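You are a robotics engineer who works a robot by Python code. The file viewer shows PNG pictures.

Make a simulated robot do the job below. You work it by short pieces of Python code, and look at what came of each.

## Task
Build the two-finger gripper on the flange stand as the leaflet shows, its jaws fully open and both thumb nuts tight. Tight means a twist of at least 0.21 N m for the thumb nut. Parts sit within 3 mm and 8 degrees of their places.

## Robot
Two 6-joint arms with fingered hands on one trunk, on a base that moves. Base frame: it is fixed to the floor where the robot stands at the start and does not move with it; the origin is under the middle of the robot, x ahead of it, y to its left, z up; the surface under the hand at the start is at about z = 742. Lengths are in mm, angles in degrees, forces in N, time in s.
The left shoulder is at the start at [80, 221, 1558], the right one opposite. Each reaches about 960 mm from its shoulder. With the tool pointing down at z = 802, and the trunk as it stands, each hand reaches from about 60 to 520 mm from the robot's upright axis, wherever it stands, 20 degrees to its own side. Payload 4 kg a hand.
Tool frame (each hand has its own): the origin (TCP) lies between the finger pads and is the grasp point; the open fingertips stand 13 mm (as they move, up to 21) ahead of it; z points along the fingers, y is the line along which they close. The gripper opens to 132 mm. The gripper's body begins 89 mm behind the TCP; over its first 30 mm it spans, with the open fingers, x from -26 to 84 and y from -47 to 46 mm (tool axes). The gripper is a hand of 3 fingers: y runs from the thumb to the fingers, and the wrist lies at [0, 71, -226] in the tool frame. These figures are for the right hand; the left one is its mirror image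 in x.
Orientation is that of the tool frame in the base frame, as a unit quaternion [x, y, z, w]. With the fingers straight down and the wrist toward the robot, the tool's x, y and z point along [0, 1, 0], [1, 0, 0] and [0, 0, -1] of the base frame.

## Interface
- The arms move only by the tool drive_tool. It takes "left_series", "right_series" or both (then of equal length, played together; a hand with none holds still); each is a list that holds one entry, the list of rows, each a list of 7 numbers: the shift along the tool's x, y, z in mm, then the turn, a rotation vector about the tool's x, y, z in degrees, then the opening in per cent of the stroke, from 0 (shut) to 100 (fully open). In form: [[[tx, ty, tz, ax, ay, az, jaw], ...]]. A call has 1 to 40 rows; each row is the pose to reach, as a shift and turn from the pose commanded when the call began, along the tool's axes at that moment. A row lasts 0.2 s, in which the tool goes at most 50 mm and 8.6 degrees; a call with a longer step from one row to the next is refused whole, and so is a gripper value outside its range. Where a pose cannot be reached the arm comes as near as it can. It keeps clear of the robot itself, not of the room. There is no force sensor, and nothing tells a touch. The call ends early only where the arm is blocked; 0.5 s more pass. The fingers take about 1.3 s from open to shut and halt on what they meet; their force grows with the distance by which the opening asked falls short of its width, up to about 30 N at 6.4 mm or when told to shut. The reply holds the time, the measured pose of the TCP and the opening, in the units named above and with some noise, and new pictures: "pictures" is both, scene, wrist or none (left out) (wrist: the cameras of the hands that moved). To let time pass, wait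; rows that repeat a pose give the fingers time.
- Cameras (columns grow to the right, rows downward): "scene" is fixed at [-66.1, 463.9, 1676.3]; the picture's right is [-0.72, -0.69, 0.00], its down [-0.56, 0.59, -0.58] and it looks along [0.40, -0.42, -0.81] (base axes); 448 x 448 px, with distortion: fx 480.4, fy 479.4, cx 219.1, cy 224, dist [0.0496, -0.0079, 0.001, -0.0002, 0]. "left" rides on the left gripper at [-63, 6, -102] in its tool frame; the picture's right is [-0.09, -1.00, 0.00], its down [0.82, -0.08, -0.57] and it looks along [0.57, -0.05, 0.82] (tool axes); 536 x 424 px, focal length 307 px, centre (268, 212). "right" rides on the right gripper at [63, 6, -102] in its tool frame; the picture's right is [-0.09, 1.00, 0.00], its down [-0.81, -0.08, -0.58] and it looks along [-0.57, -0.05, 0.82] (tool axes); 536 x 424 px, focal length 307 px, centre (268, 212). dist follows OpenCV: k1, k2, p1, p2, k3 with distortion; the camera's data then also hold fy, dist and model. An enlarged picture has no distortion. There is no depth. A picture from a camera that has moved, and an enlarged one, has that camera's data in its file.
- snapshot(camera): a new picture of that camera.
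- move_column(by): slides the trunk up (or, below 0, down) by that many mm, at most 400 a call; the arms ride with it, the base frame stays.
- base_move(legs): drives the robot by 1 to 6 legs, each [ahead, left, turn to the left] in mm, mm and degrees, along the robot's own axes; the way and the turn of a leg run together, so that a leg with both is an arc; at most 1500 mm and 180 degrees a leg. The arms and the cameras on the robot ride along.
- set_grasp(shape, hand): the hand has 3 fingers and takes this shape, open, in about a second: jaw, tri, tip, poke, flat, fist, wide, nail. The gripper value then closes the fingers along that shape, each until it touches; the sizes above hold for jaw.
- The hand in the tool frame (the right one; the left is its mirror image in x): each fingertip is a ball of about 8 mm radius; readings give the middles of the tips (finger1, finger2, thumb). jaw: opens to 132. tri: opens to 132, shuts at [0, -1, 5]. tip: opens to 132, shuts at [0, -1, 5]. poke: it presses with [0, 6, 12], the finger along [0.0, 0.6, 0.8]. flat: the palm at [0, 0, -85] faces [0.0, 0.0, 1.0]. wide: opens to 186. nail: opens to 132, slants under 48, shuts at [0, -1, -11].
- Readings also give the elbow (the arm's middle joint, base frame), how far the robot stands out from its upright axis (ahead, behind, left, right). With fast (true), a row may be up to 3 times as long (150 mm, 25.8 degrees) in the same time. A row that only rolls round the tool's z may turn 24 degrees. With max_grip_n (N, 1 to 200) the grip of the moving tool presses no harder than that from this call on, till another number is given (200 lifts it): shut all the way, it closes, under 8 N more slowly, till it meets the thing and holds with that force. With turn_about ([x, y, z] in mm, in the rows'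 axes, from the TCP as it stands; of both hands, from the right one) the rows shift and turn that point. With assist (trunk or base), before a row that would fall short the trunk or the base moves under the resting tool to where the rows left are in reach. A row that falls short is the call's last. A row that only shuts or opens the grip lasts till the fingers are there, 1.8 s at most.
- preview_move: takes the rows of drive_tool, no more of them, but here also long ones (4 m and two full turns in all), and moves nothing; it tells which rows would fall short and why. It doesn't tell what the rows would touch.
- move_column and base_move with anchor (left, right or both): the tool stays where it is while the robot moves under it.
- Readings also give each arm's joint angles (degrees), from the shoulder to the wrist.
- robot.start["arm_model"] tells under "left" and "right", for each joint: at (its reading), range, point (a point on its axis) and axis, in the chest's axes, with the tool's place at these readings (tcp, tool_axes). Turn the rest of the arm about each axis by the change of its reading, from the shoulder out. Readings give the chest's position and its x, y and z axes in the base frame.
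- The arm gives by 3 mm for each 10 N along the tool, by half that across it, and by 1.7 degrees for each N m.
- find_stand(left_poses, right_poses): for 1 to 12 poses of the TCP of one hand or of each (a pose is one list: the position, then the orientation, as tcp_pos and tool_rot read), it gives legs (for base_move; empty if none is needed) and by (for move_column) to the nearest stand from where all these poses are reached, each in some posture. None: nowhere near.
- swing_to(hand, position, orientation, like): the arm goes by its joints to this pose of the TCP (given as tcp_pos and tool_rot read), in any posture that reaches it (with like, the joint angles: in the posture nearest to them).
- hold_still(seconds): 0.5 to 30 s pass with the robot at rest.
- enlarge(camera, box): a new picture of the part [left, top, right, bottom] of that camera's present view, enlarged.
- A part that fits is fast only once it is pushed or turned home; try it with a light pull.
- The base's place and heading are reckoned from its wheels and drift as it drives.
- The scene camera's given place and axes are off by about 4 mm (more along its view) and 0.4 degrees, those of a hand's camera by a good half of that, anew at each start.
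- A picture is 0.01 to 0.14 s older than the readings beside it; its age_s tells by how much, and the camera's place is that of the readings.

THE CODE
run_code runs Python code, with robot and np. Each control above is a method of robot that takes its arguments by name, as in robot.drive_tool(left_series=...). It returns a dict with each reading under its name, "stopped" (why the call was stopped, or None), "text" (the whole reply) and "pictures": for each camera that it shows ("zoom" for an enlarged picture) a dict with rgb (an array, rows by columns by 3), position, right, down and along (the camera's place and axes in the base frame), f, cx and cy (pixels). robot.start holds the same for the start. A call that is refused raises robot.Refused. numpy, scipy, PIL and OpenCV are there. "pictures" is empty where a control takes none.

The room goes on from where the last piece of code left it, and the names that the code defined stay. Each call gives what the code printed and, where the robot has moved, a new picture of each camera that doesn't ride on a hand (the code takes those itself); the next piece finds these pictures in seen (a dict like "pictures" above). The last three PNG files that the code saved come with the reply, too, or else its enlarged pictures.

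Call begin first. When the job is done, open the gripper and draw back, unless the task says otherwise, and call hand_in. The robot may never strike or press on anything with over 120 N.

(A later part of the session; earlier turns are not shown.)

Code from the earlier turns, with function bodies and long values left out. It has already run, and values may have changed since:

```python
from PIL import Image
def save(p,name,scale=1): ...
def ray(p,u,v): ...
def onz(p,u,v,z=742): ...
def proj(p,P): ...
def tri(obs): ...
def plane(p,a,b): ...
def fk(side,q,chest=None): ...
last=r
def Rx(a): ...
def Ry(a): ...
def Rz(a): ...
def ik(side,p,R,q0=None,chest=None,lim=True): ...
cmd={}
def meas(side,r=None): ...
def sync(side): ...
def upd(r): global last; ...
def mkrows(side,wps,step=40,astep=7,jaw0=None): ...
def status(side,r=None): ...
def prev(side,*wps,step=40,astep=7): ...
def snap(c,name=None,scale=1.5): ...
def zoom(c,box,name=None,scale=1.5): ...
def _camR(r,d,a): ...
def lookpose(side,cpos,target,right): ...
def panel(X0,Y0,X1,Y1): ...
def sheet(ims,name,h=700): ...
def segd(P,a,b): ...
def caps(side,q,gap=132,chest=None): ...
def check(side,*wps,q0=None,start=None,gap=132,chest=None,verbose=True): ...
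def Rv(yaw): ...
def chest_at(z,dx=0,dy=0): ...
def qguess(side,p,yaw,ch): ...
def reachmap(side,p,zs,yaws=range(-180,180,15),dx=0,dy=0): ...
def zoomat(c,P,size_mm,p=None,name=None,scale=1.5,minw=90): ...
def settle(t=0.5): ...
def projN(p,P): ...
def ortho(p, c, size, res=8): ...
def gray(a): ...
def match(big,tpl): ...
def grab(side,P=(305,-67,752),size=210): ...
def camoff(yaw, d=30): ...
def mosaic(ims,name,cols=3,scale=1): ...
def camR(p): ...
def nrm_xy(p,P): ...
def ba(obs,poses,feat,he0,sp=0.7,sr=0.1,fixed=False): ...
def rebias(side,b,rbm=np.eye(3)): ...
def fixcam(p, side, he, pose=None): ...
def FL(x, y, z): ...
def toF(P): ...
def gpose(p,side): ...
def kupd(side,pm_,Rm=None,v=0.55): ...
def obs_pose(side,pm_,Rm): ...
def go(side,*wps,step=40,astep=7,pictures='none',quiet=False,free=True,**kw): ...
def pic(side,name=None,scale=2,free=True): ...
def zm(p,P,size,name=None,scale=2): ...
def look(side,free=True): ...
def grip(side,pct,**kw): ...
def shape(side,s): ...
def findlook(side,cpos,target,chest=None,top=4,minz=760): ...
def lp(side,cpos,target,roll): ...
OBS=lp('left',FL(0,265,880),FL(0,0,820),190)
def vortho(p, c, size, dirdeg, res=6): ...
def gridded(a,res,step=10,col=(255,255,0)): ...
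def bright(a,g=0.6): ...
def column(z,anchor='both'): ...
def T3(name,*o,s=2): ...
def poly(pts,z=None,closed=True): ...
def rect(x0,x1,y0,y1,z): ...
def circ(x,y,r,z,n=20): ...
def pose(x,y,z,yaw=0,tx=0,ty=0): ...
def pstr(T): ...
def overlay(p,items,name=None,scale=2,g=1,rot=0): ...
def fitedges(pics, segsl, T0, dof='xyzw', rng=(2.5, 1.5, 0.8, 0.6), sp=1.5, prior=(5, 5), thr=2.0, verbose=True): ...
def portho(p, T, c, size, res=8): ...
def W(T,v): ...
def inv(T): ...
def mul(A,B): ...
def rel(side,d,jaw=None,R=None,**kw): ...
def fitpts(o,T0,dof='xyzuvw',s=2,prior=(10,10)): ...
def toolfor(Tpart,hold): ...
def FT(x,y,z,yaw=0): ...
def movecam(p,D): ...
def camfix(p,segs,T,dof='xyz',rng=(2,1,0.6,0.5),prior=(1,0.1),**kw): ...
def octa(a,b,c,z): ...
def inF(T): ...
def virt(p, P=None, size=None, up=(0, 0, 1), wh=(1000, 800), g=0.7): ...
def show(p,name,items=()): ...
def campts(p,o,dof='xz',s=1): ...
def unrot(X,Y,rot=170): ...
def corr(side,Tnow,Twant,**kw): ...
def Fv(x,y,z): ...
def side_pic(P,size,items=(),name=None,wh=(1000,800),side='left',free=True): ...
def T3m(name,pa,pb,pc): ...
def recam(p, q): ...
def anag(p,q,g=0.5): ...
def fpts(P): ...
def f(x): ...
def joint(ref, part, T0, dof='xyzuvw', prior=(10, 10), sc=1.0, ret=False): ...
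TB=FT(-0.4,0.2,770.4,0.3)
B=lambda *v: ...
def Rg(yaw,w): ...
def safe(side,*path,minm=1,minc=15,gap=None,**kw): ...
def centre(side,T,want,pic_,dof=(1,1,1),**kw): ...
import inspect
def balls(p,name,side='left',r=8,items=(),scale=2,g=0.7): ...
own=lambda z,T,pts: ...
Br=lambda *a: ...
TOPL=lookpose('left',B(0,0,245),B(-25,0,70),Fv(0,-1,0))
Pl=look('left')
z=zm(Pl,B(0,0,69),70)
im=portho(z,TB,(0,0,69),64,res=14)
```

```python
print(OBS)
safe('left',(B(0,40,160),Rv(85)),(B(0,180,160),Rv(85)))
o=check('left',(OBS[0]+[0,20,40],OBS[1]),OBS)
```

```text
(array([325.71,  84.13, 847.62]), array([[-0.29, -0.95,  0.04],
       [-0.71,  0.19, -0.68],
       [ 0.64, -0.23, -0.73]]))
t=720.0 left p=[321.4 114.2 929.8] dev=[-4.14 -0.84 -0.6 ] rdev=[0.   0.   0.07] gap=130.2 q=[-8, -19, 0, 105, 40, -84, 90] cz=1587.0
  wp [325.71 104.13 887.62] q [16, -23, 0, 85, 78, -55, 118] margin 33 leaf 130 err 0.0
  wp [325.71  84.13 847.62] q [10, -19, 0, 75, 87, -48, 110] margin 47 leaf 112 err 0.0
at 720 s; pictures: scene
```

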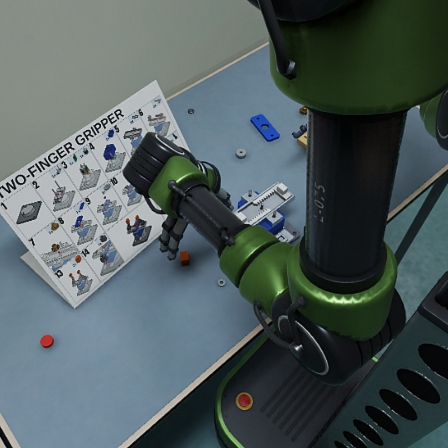

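```python
safe('right',(cmd['right'][0]+[0,-30,50],),((340,-330,930),Rv(-120)))
column(1480)
safe('right',((470,-450,900),Rv(-120)),((492,-470,850),Rv(-120)))
Pr=look('right'); save(Pr,'a.png',2)
z=zm(Pr,np.array([492,-470,750.]),70,'b.png')
```

```text
t=722.8 right p=[ 341.1 -328.7  929.5] dev=[ 1.1  1.3 -0.5] rdev=[ 0.08 -0.14  0.2 ] gap=130.8 q=[37, -15, 0, 101, 40, -92, 82] cz=1586.9
column [2.1, -0.7, 1482.6] None []
t=725.4 left p=[322.6 114.  929.9] dev=[-2.94 -1.04 -0.5 ] rdev=[0.   0.   0.07] gap=130.2 q=[-8, -20, 0, 123, 40, -98, 101] cz=1482.7
t=725.4 right p=[ 341.3 -328.2  930.5] dev=[1.3 1.8 0.5] rdev=[ 0.3  -0.2  -0.13] gap=130.8 q=[37, -15, 0, 119, 42, -105, 94] cz=1482.7
t=727.4 right p=[ 493.  -471.   849.3] dev=[ 1.  -1.  -0.7] rdev=[ 0.33 -0.09 -0.13] gap=130.8 q=[40, 18, 0, 69, 40, -93, 80] cz=1482.7
at 728 s; pictures: scene, a.png, b.png
```

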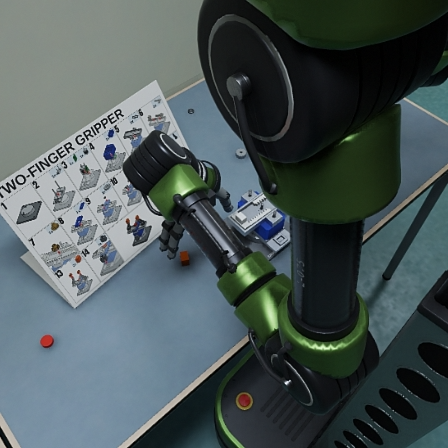

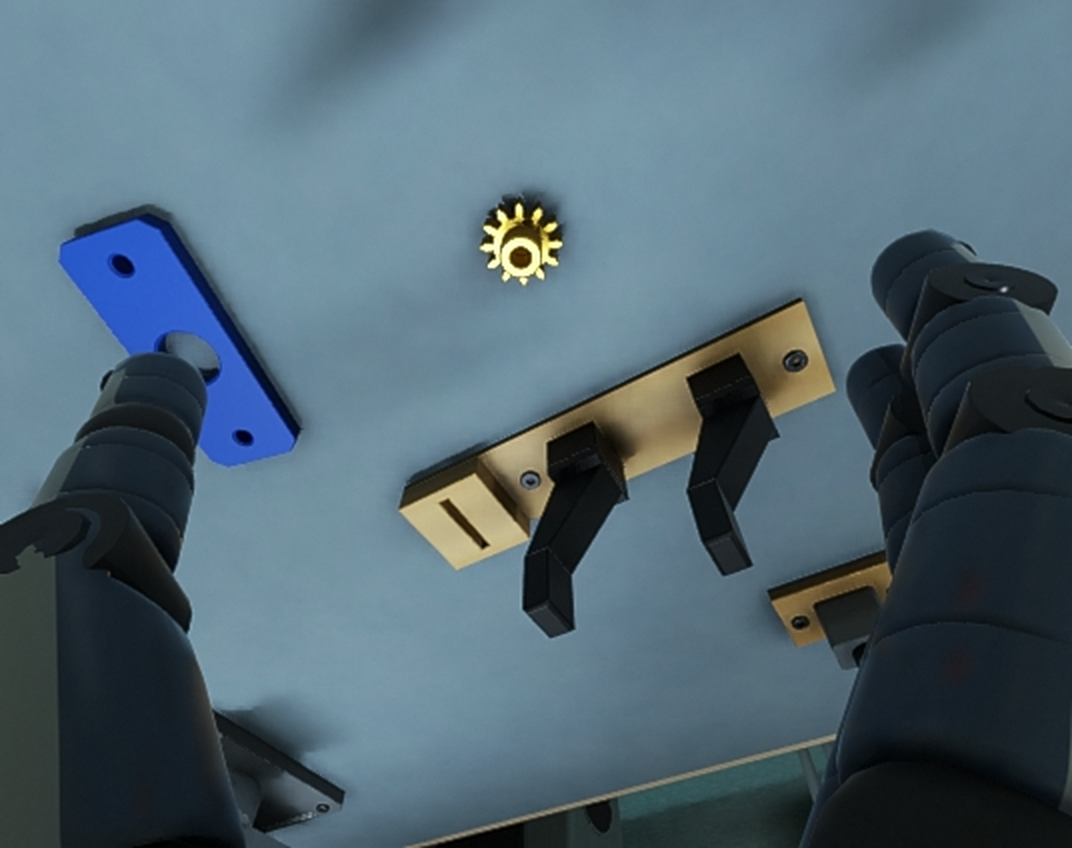

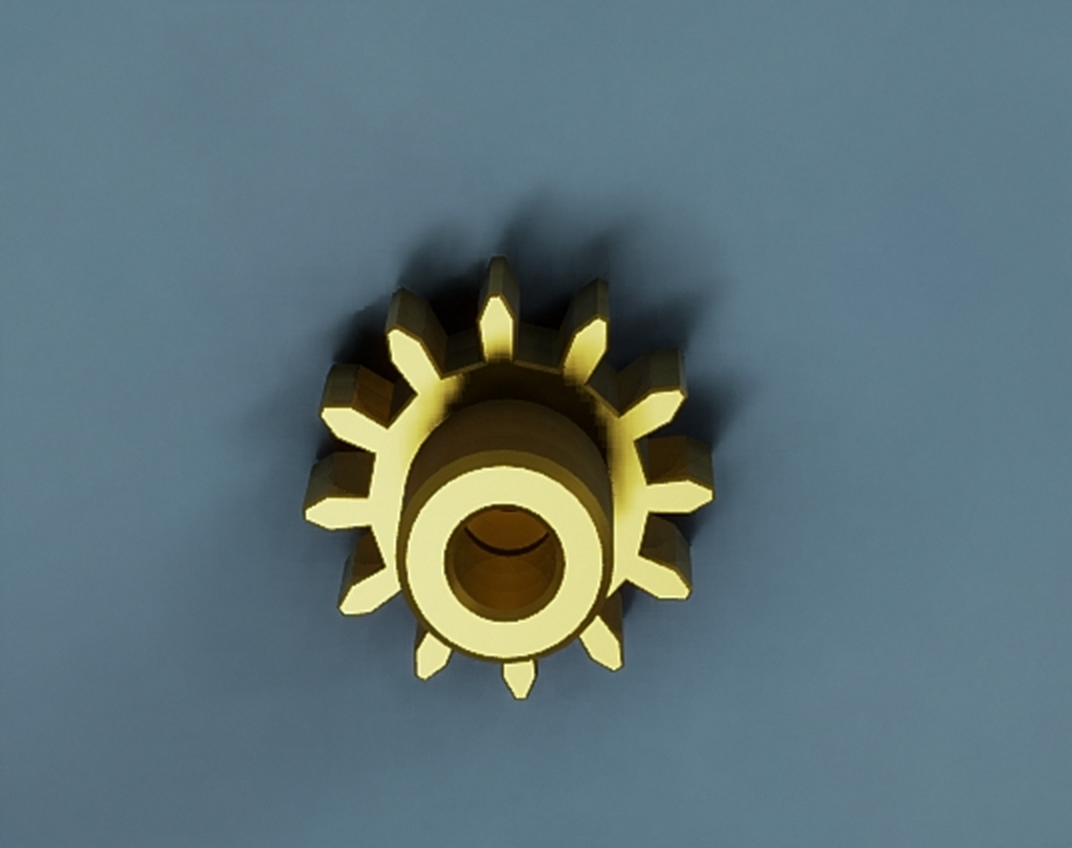

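```python
z1=z
safe('right',((545,-485,815),Rv(-120),60))
Pr=look('right'); z2=zm(Pr,np.array([492,-470,752.]),60,'b.png'); print(z2['position'],z1['position'])
```

```text
t=729.5 right p=[ 545.9 -484.3  814. ] dev=[ 0.9  0.7 -1. ] rdev=[ 0.3  -0.2  -0.13] gap=78.4 q=[37, 30, 0, 43, 40, -82, 74] cz=1481.8
[ 593.21 -522.23  915.89] [ 541.48 -509.31  951.4 ]
at 730 s; pictures: scene, b.png
```

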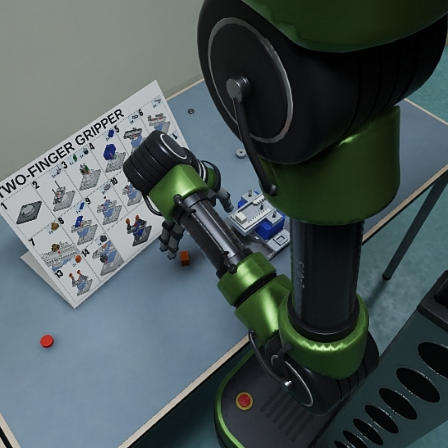

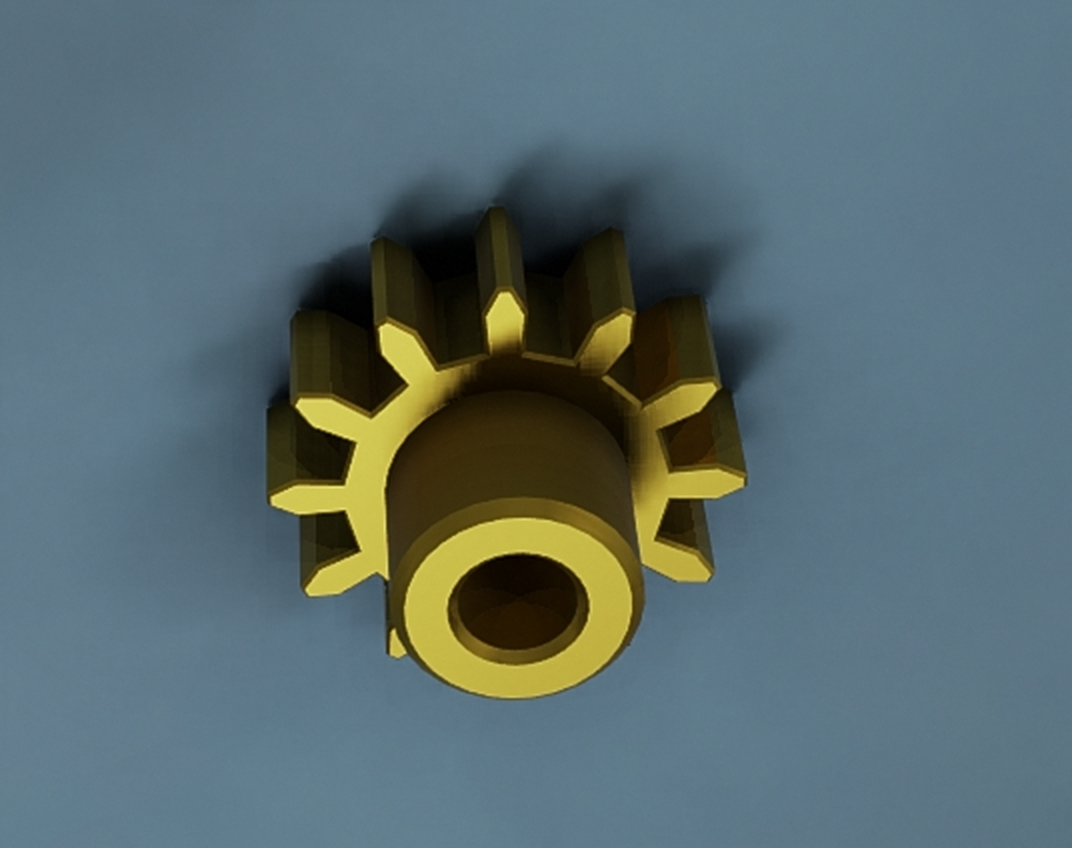

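```python
hubc=T3('hub top',(z1,505,562),(z2,518,607))
t0b=T3('tooth0 bottom',(z1,499,257),(z2,497,207)); t0t=T3('tooth0 top',(z1,497,294),(z2,505,289))
tl=T3('tooth left',(z1,304,514),(z2,269,500)); tr=T3('tooth right',(z1,713,494),(z2,746,481))
print(np.linalg.norm(tl-tr),(tl+tr)/2, np.degrees(np.arctan2(*(tr-tl)[1::-1])))
a_=onz(z2,403/2,610/2,hubc[2]); b_=onz(z2,632/2,604/2,hubc[2]); print('top dia',np.linalg.norm(a_-b_))
a_=onz(z2,389/2,606/2,hubc[2]-1); b_=onz(z2,645/2,598/2,hubc[2]-1); print('hub dia',np.linalg.norm(a_-b_))
a_=onz(z2,458/2,604/2,hubc[2]-.5); b_=onz(z2,578/2,602/2,hubc[2]-.5); print('bore dia',np.linalg.norm(a_-b_))
a_=onz(z2,480/2,318/2,t0t[2]); b_=onz(z2,526/2,316/2,t0t[2]); print('tooth w',np.linalg.norm(a_-b_))
```

```text
hub top [ 489.1  -465.8   762.77] [0.21, 0.21]
tooth0 bottom [ 500.52 -473.13  743.41] [0.2, 0.2]
tooth0 top [ 500.45 -473.11  751.88] [0.15, 0.15]
tooth left [ 496.43 -454.48  752.14] [0.24, 0.24]
tooth right [ 481.88 -477.2   751.97] [0.24, 0.24]
26.977303061271776 [ 489.16 -465.84  752.05] -122.63143179574384
top dia 12.383884480334936
hub dia 13.919867439621676
bore dia 6.506403010905585
tooth w 2.516768070073276
at 730 s; pictures: none, as the robot has not moved
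```

```python
def gear(zt=10):
    P_=[]
    for k in range(12):
        a=np.radians(30*k); c_,s_=np.cos(a),np.sin(a)
        for r_,w_ in [(9.5,-1.0),(11.8,-1.25),(13.5,-0.35),(13.5,0.35),(11.8,1.25),(9.5,1.0)]:
            P_.append(np.array([r_*c_-w_*s_,r_*s_+w_*c_,zt]))
    return [(P_[i],P_[(i+1)%len(P_)]) for i in range(len(P_))]
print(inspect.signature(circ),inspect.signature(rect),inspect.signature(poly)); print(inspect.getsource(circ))
def ring(r,z,c=(0,0),n=24): 
    P_=[np.array([c[0]+r*np.cos(t),c[1]+r*np.sin(t),z]) for t in np.linspace(0,2*np.pi,n+1)]
    return list(zip(P_[:-1],P_[1:]))
M_gear=gear(10); M_hub=ring(6.2,20.8)+ring(3.9,20.8)
TG=pose(489.15,-465.8,742,-122.6)
safe('right',((489,-466,815),Rg(-107.6,13),22))
def tcp_for(T,R,inpart,intool): return W(T,inpart)-R@np.array(intool,float)
go('right',(tcp_for(TG,Rg(-107.6,13),(0,0,18.7+14),(0,3,4.5)),Rg(-107.6,13)),step=12)
Pr=look('right'); z=zm(Pr,W(TG,(0,0,15)),70)
T=fitedges([z],M_gear+M_hub,TG,dof='xyzw'); print(mul(inv(Pr['tool']),T)[0], W(inv(Pr['tool']),W(T,(0,0,18.7))))
balls(z,'b.png','right',items=[(M_gear,T),(M_hub,T)])
```

```text
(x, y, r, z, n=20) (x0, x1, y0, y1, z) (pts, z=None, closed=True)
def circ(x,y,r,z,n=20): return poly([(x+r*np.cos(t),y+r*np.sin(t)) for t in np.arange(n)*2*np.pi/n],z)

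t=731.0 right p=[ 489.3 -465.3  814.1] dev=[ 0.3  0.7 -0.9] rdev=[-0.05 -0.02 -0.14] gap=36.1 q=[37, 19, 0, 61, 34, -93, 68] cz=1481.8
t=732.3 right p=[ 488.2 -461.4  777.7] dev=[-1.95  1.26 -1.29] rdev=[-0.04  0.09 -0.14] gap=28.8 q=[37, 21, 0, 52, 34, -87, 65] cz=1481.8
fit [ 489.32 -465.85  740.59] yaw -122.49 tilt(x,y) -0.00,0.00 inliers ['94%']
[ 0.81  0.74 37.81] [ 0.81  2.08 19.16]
at 733 s; pictures: scene, b.png
```

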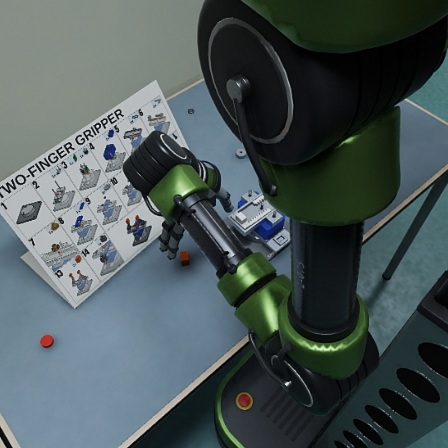

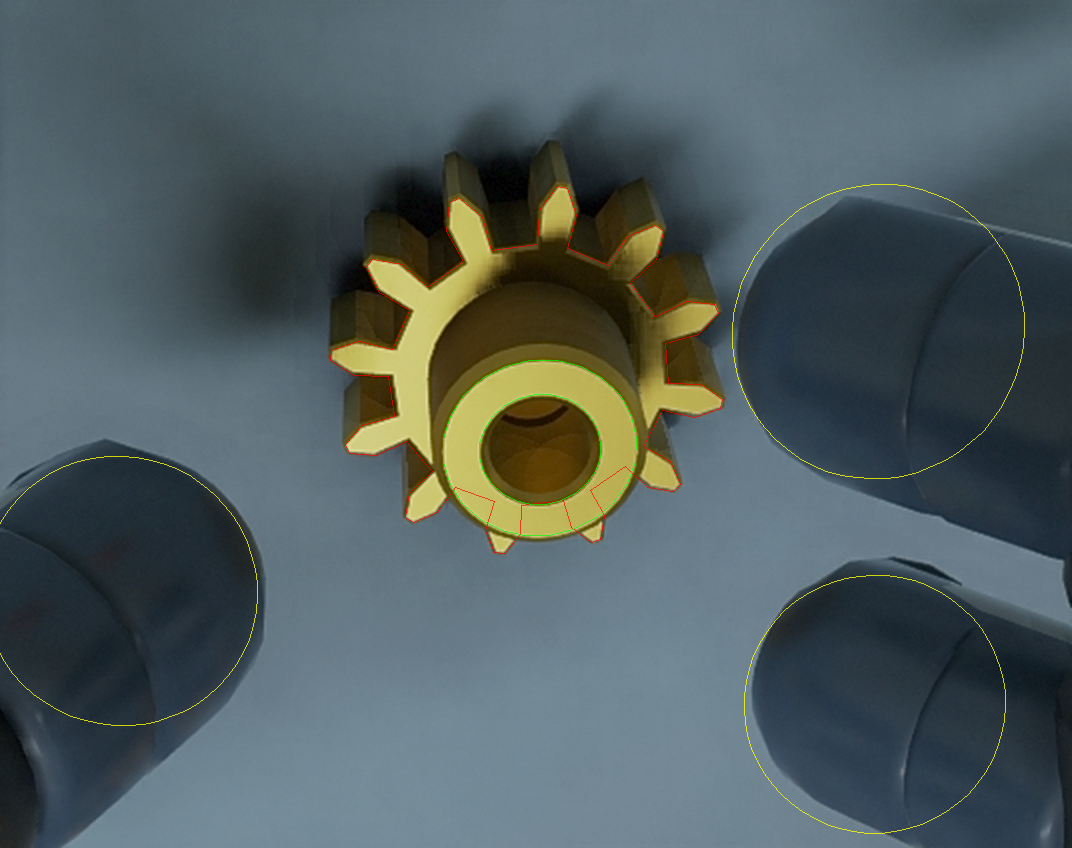

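```python
def aim(side,T,inpart,intool,pic_,**kw):
    e=W(inv(pic_['tool']),W(T,inpart))-np.array(intool,float); return rel(side,pic_['tool'][1]@e,**kw)
aim('right',T,(0,0,18.7),(0,3,4.8),Pr,step=4)
Pr=look('right'); z=zm(Pr,W(TG,(0,0,15)),70)
T=fitedges([z],M_gear+M_hub,T,dof='xyzw'); print(W(inv(Pr['tool']),W(T,(0,0,18.7))))
balls(z,'b.png','right',items=[(M_gear,T),(M_hub,T)])
```

```text
t=734.6 right p=[ 488.8 -462.4  762.9] dev=[-1.53  0.27 -0.96] rdev=[-0.    0.07 -0.1 ] gap=28.8 q=[37, 23, 0, 46, 34, -84, 63] cz=1481.8
fit [ 489.38 -465.77  740.95] yaw -122.44 tilt(x,y) -0.00,0.00 inliers ['92%']
[0.66 2.66 4.31]
at 735 s; pictures: scene, b.png
```

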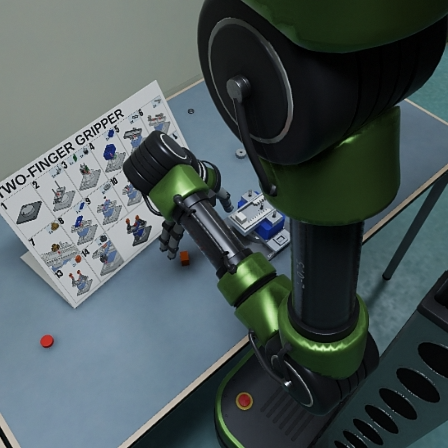

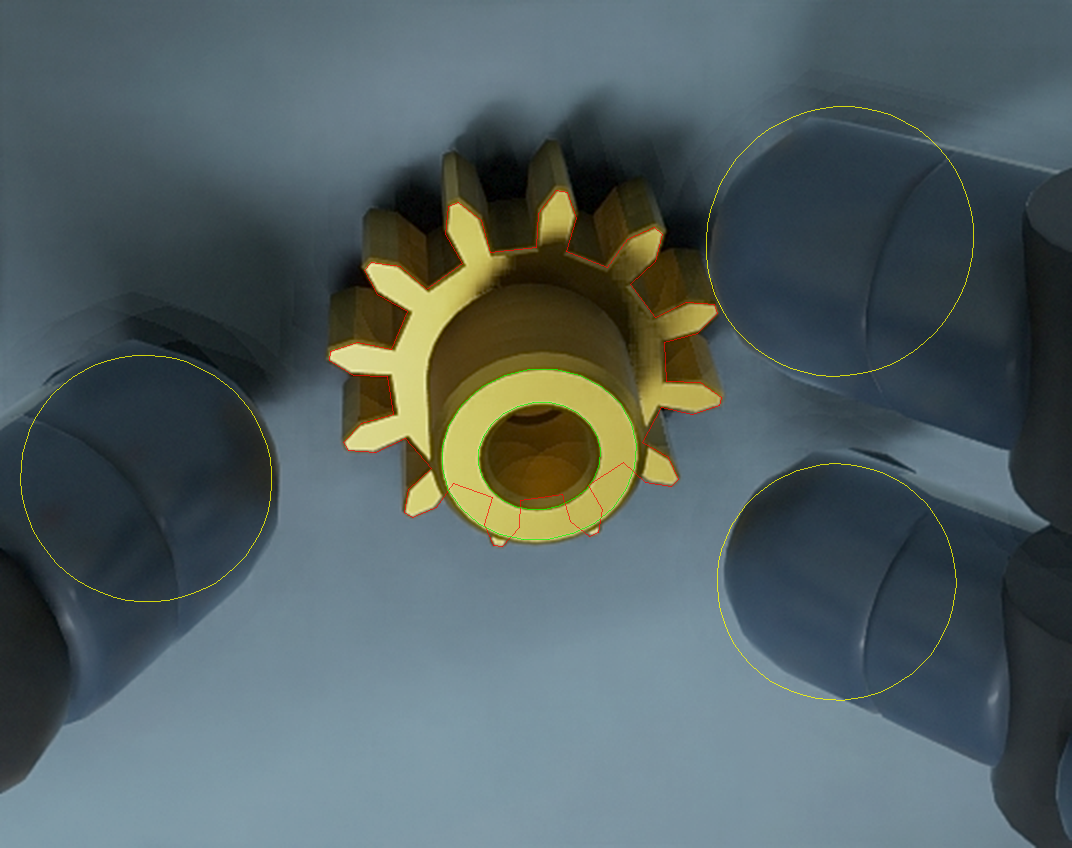

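```python
grip('right',9,max_grip_n=200)
Pr=look('right'); z=zm(Pr,W(TG,(0,0,15)),70); balls(z,'a.png','right',items=[(M_gear,T),(M_hub,T)])
grip('right',3.5)
Pr=look('right',False); z=zm(Pr,W(TG,(0,0,15)),70); print(last['right_fingertips'],last['right_finger_gap'])
T=fitedges([z],M_gear+M_hub,T,dof='xyzuvw'); print(W(inv(Pr['tool']),W(T,(0,0,18.7))))
balls(z,'b.png','right',items=[(M_gear,T),(M_hub,T)])
```

```text
grip 9 gap 13.1 [[11.9, 11.1, 4.0], [-12.8, 10.9, 3.1], [0.7, -10.0, 2.2]] 
 grip 3.5 gap 8.2 [[12.1, 8.9, 4.3], [-12.1, 9.4, 3.9], [0.0, -8.2, 1.6]] 
[[12.1, 8.9, 4.3], [-12.1, 9.4, 3.9], [0.0, -8.2, 1.6]] 8.2
fit [ 490.6  -464.75  745.74] yaw -131.80 tilt(x,y) 9.53,-0.02 inliers ['31%']
[ 2.74  3.59 -0.25]
at 738 s; pictures: scene, a.png, b.png
```

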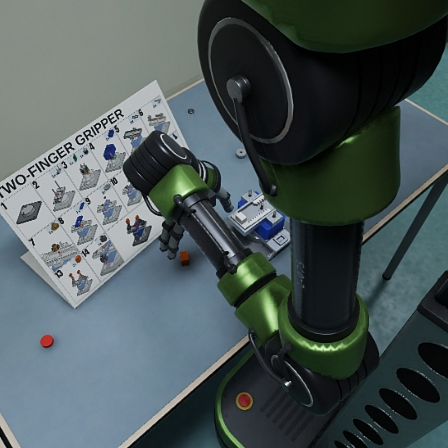

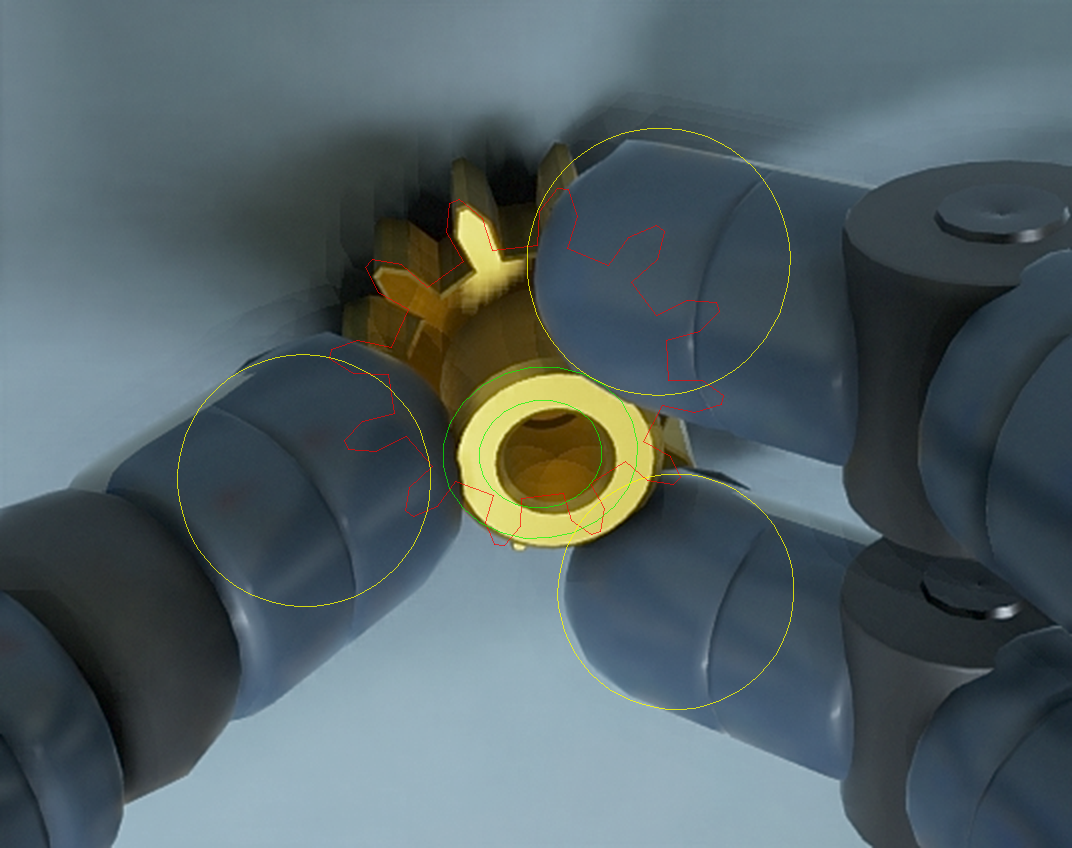

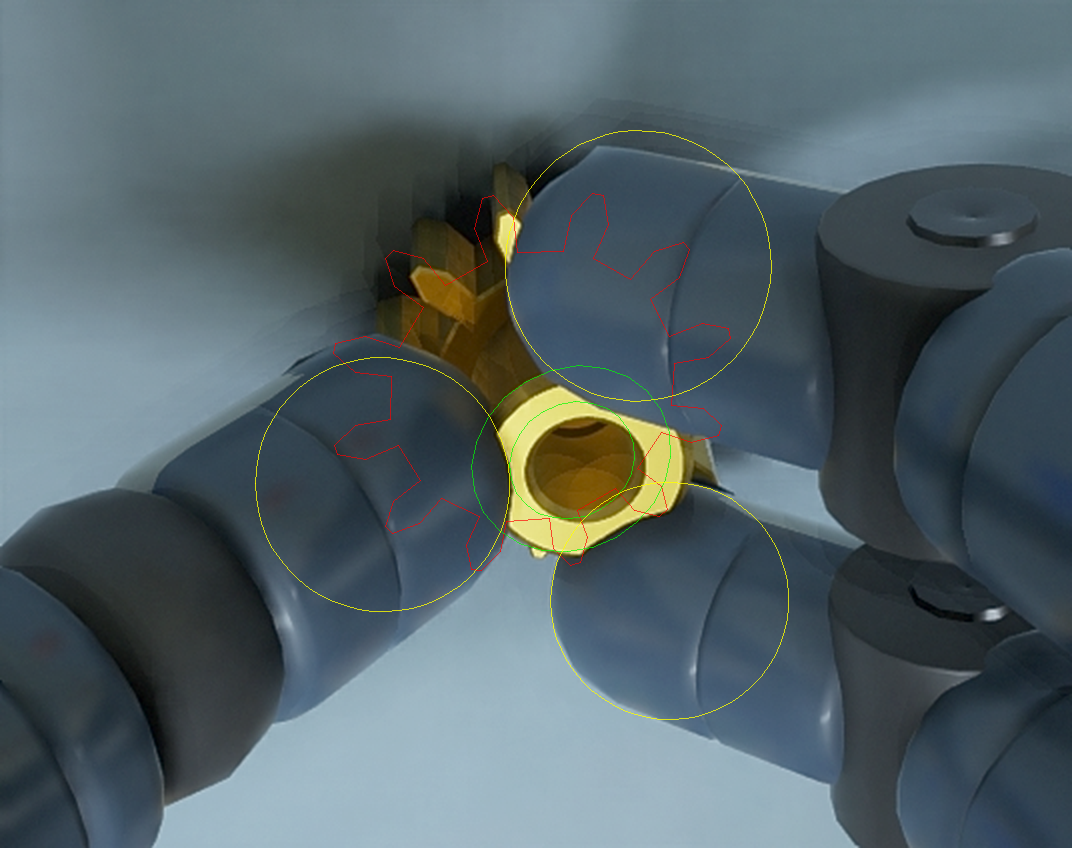

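```python
grip('right',16)
Pr=look('right'); z=zm(Pr,W(TG,(0,0,15)),70)
T0=(W(Pr['tool'],(0,5.5,23.5)),Rz(-7)@TG[1])
T=fitedges([z],M_hub,T0,dof='xy',rng=(2.5,1.5,0.8)); T=fitedges([z],M_gear+M_hub,T,dof='xyzw'); print(W(inv(Pr['tool']),W(T,(0,0,18.7))))
balls(z,'b.png','right',items=[(M_gear,T),(M_hub,T)])
```

```text
grip 16 gap 21.9 [[11.7, 18.5, 5.8], [-12.1, 19.2, 5.8], [0.2, -20.1, 3.8]] 
fit [ 487.22 -469.18  740.83] yaw -129.60 tilt(x,y) -0.00,0.00 inliers ['39%']
fit [ 484.07 -468.03  735.72] yaw -131.45 tilt(x,y) -0.00,0.00 inliers ['31%']
[-3.56  5.9   9.9 ]
at 740 s; pictures: scene, b.png
```

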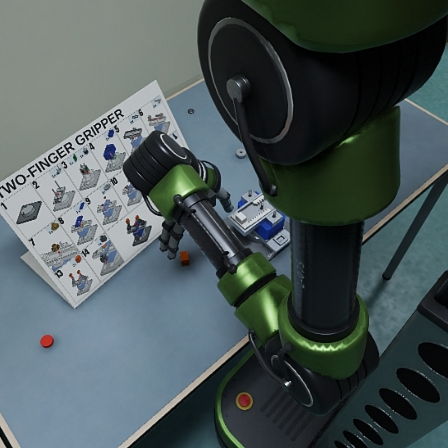

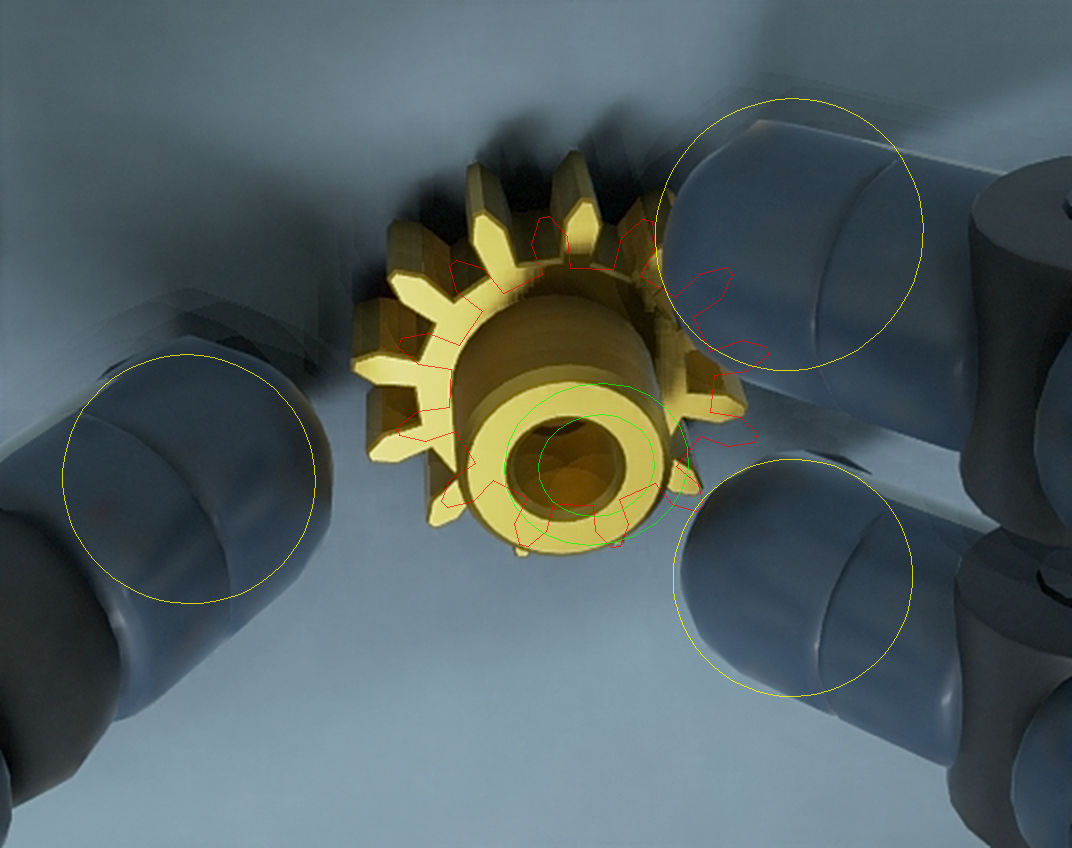

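```python
c_=onz(z,566/2,468/2,761.7); T=pose(c_[0],c_[1],740.9,-122.6)
T=fitedges([z],M_gear+M_hub,T,dof='xyzw',rng=(1.2,0.8,0.6)); print(W(inv(Pr['tool']),W(T,(0,0,18.7))))
aim('right',T,(0,0,17.7),(0,4,4.5),Pr)
Pr=look('right'); z=zm(Pr,W(TG,(0,0,15)),70)
T=fitedges([z],M_gear+M_hub,T,dof='xyzw',rng=(1.5,0.8,0.6)); print(W(inv(Pr['tool']),W(T,(0,0,17.7))))
grip('right',7)
Pr=look('right',False); z=zm(Pr,W(TG,(0,0,15)),70); print(last['right_fingertips'],last['right_finger_gap'])
balls(z,'b.png','right',items=[(M_gear,T),(M_hub,T)])
```

```text
fit [ 487.9  -466.89  741.31] yaw -122.40 tilt(x,y) -0.00,0.00 inliers ['87%']
[-0.26  4.03  4.17]
t=740.6 right p=[ 488.6 -463.3  763.6] dev=[-0.62 -0.51  0.38] rdev=[ 0.01  0.04 -0.04] gap=22.0 q=[37, 23, 0, 46, 34, -84, 63] cz=1481.8
fit [ 487.41 -466.94  741.62] yaw -122.51 tilt(x,y) -0.00,0.00 inliers ['83%']
[-0.43  4.13  4.15]
 grip 7 gap 9.9 [[12.1, 7.9, 3.6], [-11.7, 8.7, 4.1], [-0.2, -9.5, 0.8]] 
[[12.3, 9.8, 3.6], [-11.7, 9.5, 5.1], [-0.2, -11.0, 3.0]] 8.3
at 743 s; pictures: scene, b.png
```

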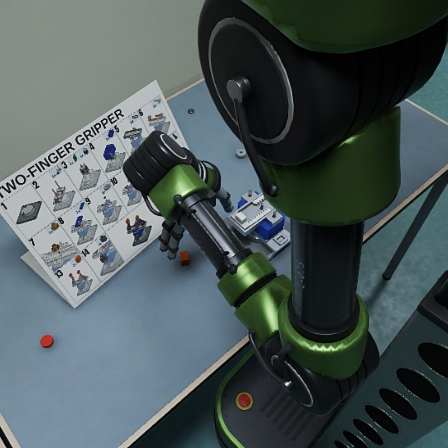

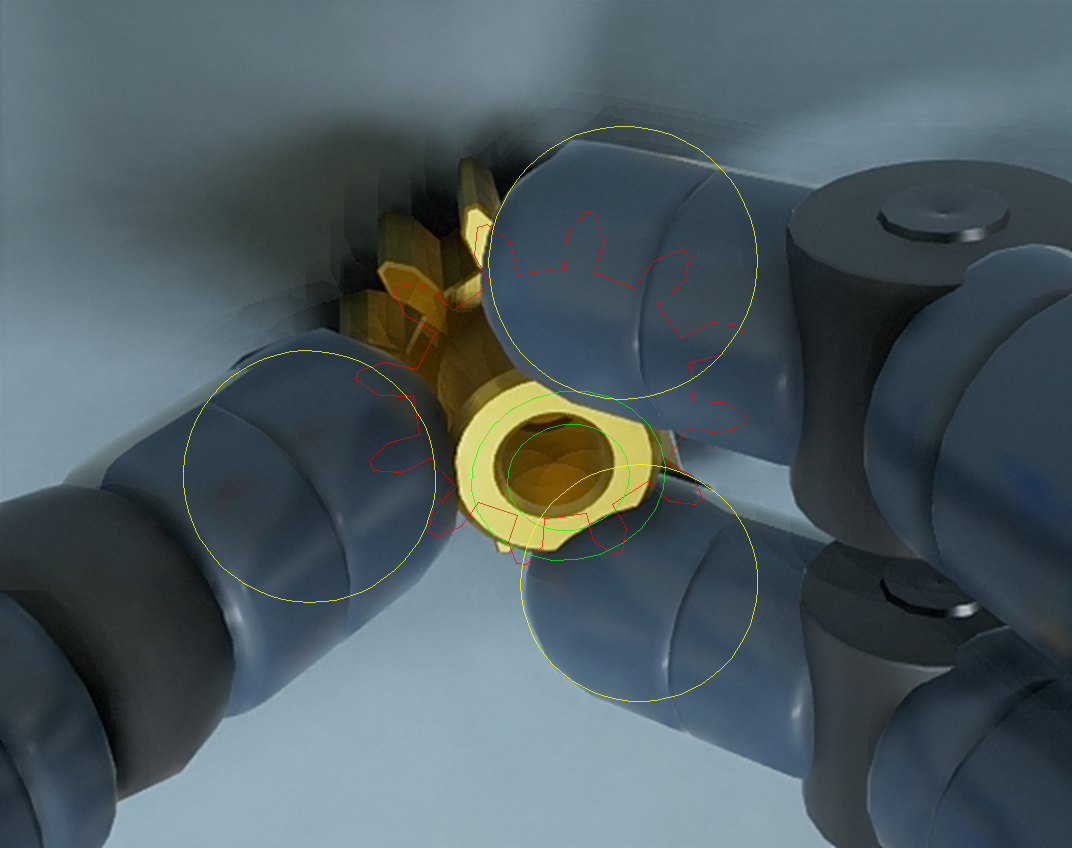

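```python
z0_=z
rel('right',(0,0,8),step=3,free=False)
Pr=look('right'); z=zm(Pr,W(TG,(0,0,23)),70); balls(z,'a.png','right'); print(last['right_fingertips'],last['right_finger_gap'])
upd(robot.hold_still(seconds=3))
Pr=look('right'); z=zm(Pr,W(TG,(0,0,23)),70); balls(z,'b.png','right'); print(last['right_fingertips'],last['right_finger_gap'])
```

```text
t=744.0 right p=[ 490.7 -461.6  773.3] dev=[1.52 1.27 2.13] rdev=[ 0.01 -0.1  -0.01] gap=10.2 q=[37, 22, 0, 50, 34, -86, 64] cz=1481.5
[[11.9, 12.3, 5.3], [-12.1, 12.1, 5.2], [-0.2, -14.6, 4.2]] 10.1
[[11.9, 12.3, 5.3], [-12.1, 12.1, 5.2], [-0.2, -14.6, 4.2]] 10.1
at 748 s; pictures: scene, a.png, b.png
```

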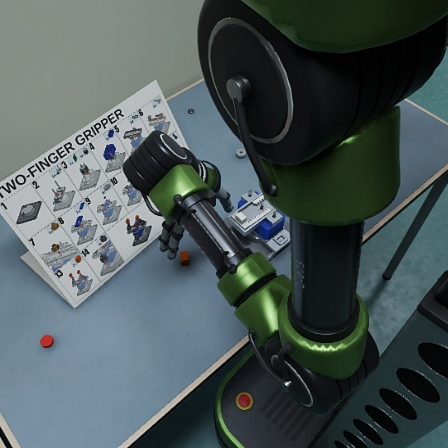

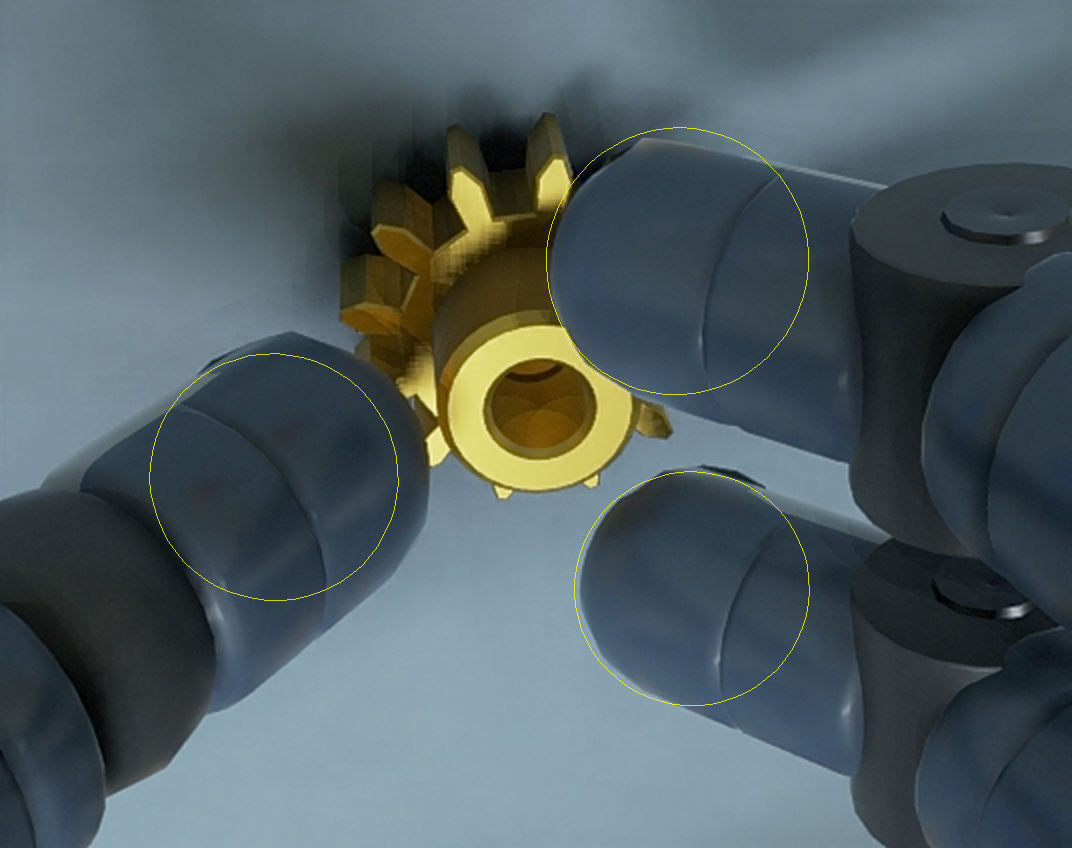

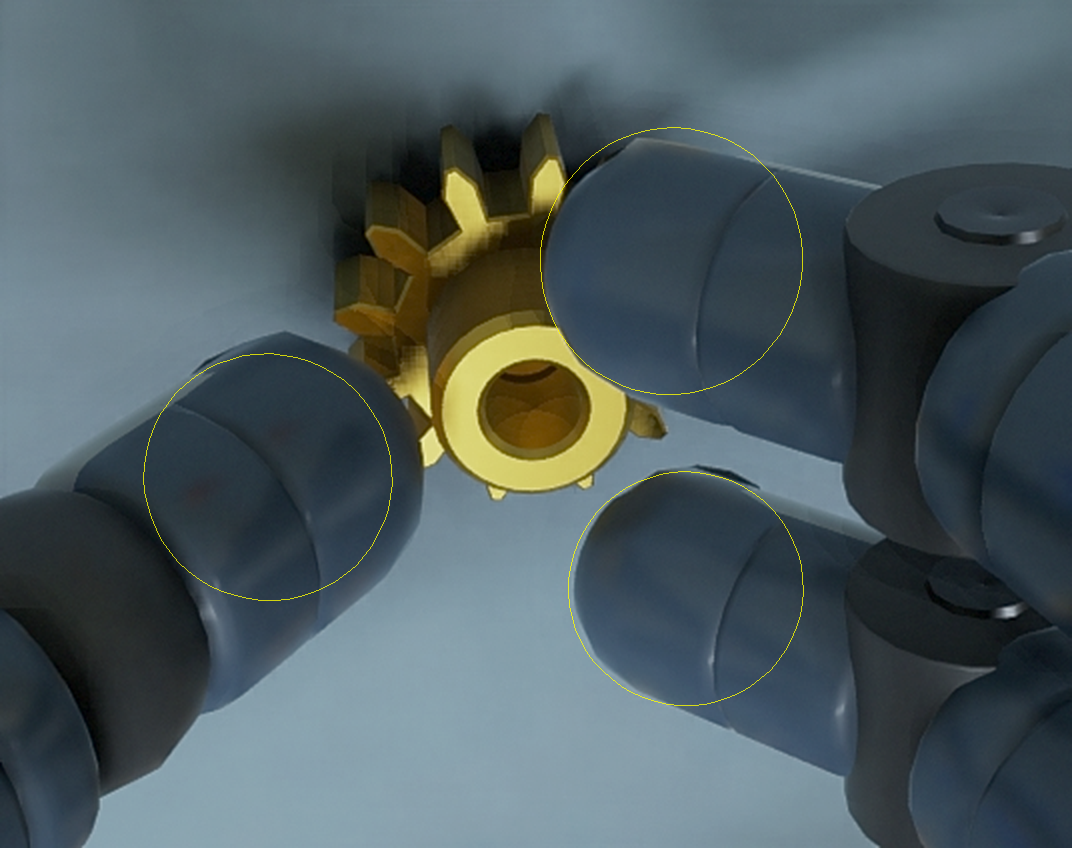

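```python
grip('right',16)
Pr=look('right'); z=zm(Pr,W(TG,(0,0,15)),70)
T=fitedges([z],M_gear+M_hub,T,dof='xyzw',rng=(1.5,0.8,0.6))
aim('right',T,(0,0,16.8),(0,3,4.5),Pr,step=3)
Pr=look('right'); z=zm(Pr,W(TG,(0,0,15)),70)
T=fitedges([z],M_gear+M_hub,T,dof='xyzw',rng=(1.5,0.8,0.6)); print(W(inv(Pr['tool']),W(T,(0,0,16.8))))
balls(z,'a.png','right',items=[(M_gear,T),(M_hub,T)])
```

```text
grip 16 gap 21.3 [[11.7, 18.5, 5.1], [-11.4, 18.4, 4.9], [0.5, -18.9, 4.0]] 
fit [ 483.78 -466.25  734.29] yaw -121.27 tilt(x,y) -0.00,0.00 inliers ['25%']
t=750.6 right p=[ 483.4 -461.8  757.3] dev=[-1.39  1.3   1.93] rdev=[-0.14 -0.17  0.04] gap=22.3 q=[37, 23, 0, 46, 34, -83, 62] cz=1481.7
fit [ 481.5  -465.12  728.11] yaw -119.69 tilt(x,y) -0.00,0.00 inliers ['39%']
[-2.46  2.44 10.96]
at 751 s; pictures: scene, a.png
```

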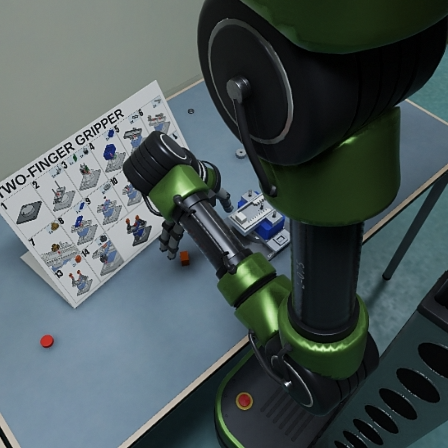

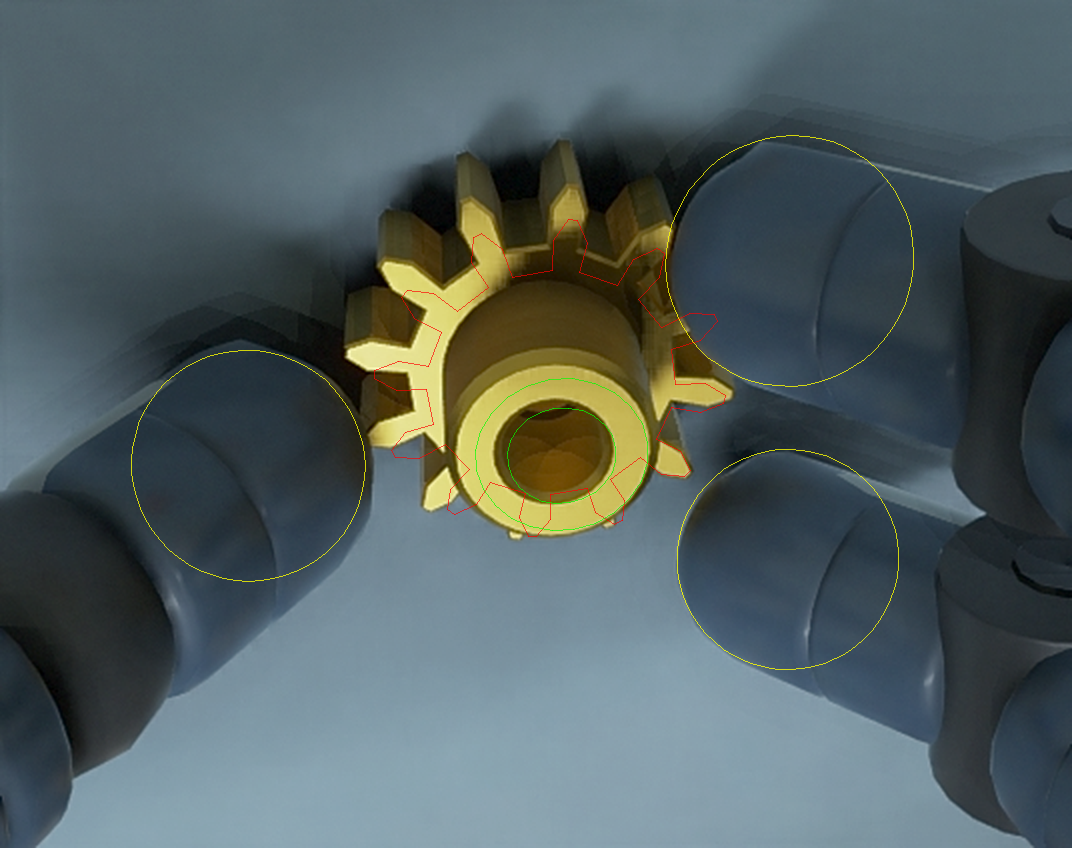

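```python
import io,contextlib,re
def fitq(pics,M,T0,**kw):
    b=io.StringIO()
    with contextlib.redirect_stdout(b): T=fitedges(pics,M,T0,**kw)
    return T,np.mean([int(x) for x in re.findall(r"'(\d+)%'",b.getvalue())])
def fitbest(pics,M,T0,span=2,stepmm=2,yaws=(0,),dof0='xyw',dof='xyzw',minq=50):
    best=None
    for dx in np.arange(-span,span+.1,stepmm):
        for dy in np.arange(-span,span+.1,stepmm):
            for yw_ in yaws:
                T,q_=fitq(pics,M,(T0[0]+[dx,dy,0],Rz(yw_)@T0[1]),dof=dof0,rng=(1.5,0.8))
                if best is None or q_>best[1]: best=(T,q_)
    T,q_=fitq(pics,M,best[0],dof=dof,rng=(0.8,0.6,0.6))
    print('best',pstr(T),q_)
    if q_<minq or abs(T[0][2]-T0[0][2])>3: raise RuntimeError('poor fit')
    return T
rel('right',(0,0,6.5),step=3,free=False)
Pr=look('right'); z=zm(Pr,W(TG,(0,0,15)),70)
T=fitbest([z],M_gear+M_hub,pose(488.5,-466,741.3,-122.5)); print(W(inv(Pr['tool']),W(T,(0,0,16.8))))
balls(z,'a.png','right',items=[(M_gear,T),(M_hub,T)])
```

```text
t=752.2 right p=[ 482.5 -461.1  762.5] dev=[-2.31  1.72  0.33] rdev=[0.06 0.18 0.02] gap=19.7 q=[37, 22, 0, 48, 34, -84, 63] cz=1481.5
best [ 489.21 -465.24  741.25] yaw -122.21 tilt(x,y) -0.00,0.00 87.0
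[5.39 0.74 4.14]
at 753 s; pictures: scene, a.png
```

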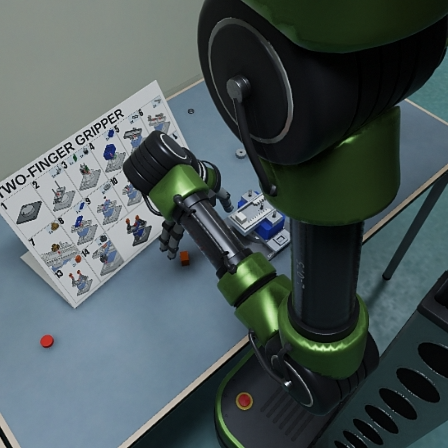

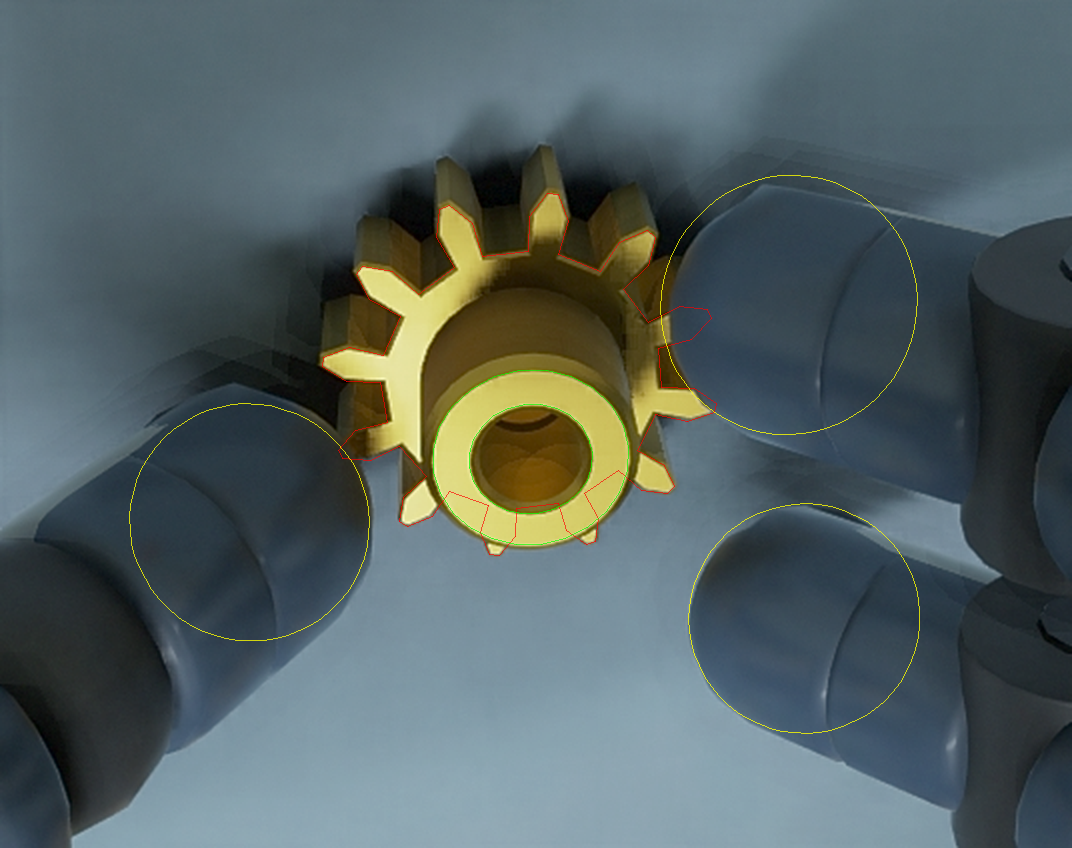

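```python
aim('right',T,(0,0,16.8),(0,3,4.5),Pr,step=3)
Pr=look('right'); z=zm(Pr,W(TG,(0,0,15)),70)
T=fitbest([z],M_gear+M_hub,T); e=W(inv(Pr['tool']),W(T,(0,0,16.8))); print(e)
if np.linalg.norm(e-[0,3,4.5])>1.0:
    aim('right',T,(0,0,16.8),(0,3,4.5),Pr,step=3)
    Pr=look('right'); z=zm(Pr,W(TG,(0,0,15)),70)
    T=fitbest([z],M_gear+M_hub,T); e=W(inv(Pr['tool']),W(T,(0,0,16.8))); print(e)
grip('right',0,max_grip_n=7)
Pr=look('right',False); z=zm(Pr,W(TG,(0,0,15)),70); print(last['right_fingertips'],last['right_finger_gap'])
balls(z,'b.png','right',items=[(M_gear,T),(M_hub,T)])
```

```text
t=753.6 right p=[ 488.8 -462.   762.3] dev=[-1.41  0.09 -0.03] rdev=[0.06 0.15 0.01] gap=20.2 q=[37, 23, 0, 46, 34, -84, 62] cz=1481.5
best [ 489.27 -464.84  741.66] yaw -122.40 tilt(x,y) -0.00,0.00 87.0
[0.18 2.46 3.97]
 grip 0 gap 11.4 [[11.5, 12.6, 6.3], [-11.8, 12.8, 5.2], [-0.2, -14.3, 3.4]] 
[[11.5, 12.6, 6.3], [-11.8, 12.8, 5.2], [0.3, -13.3, 2.7]] 11.4
at 756 s; pictures: scene, b.png
```

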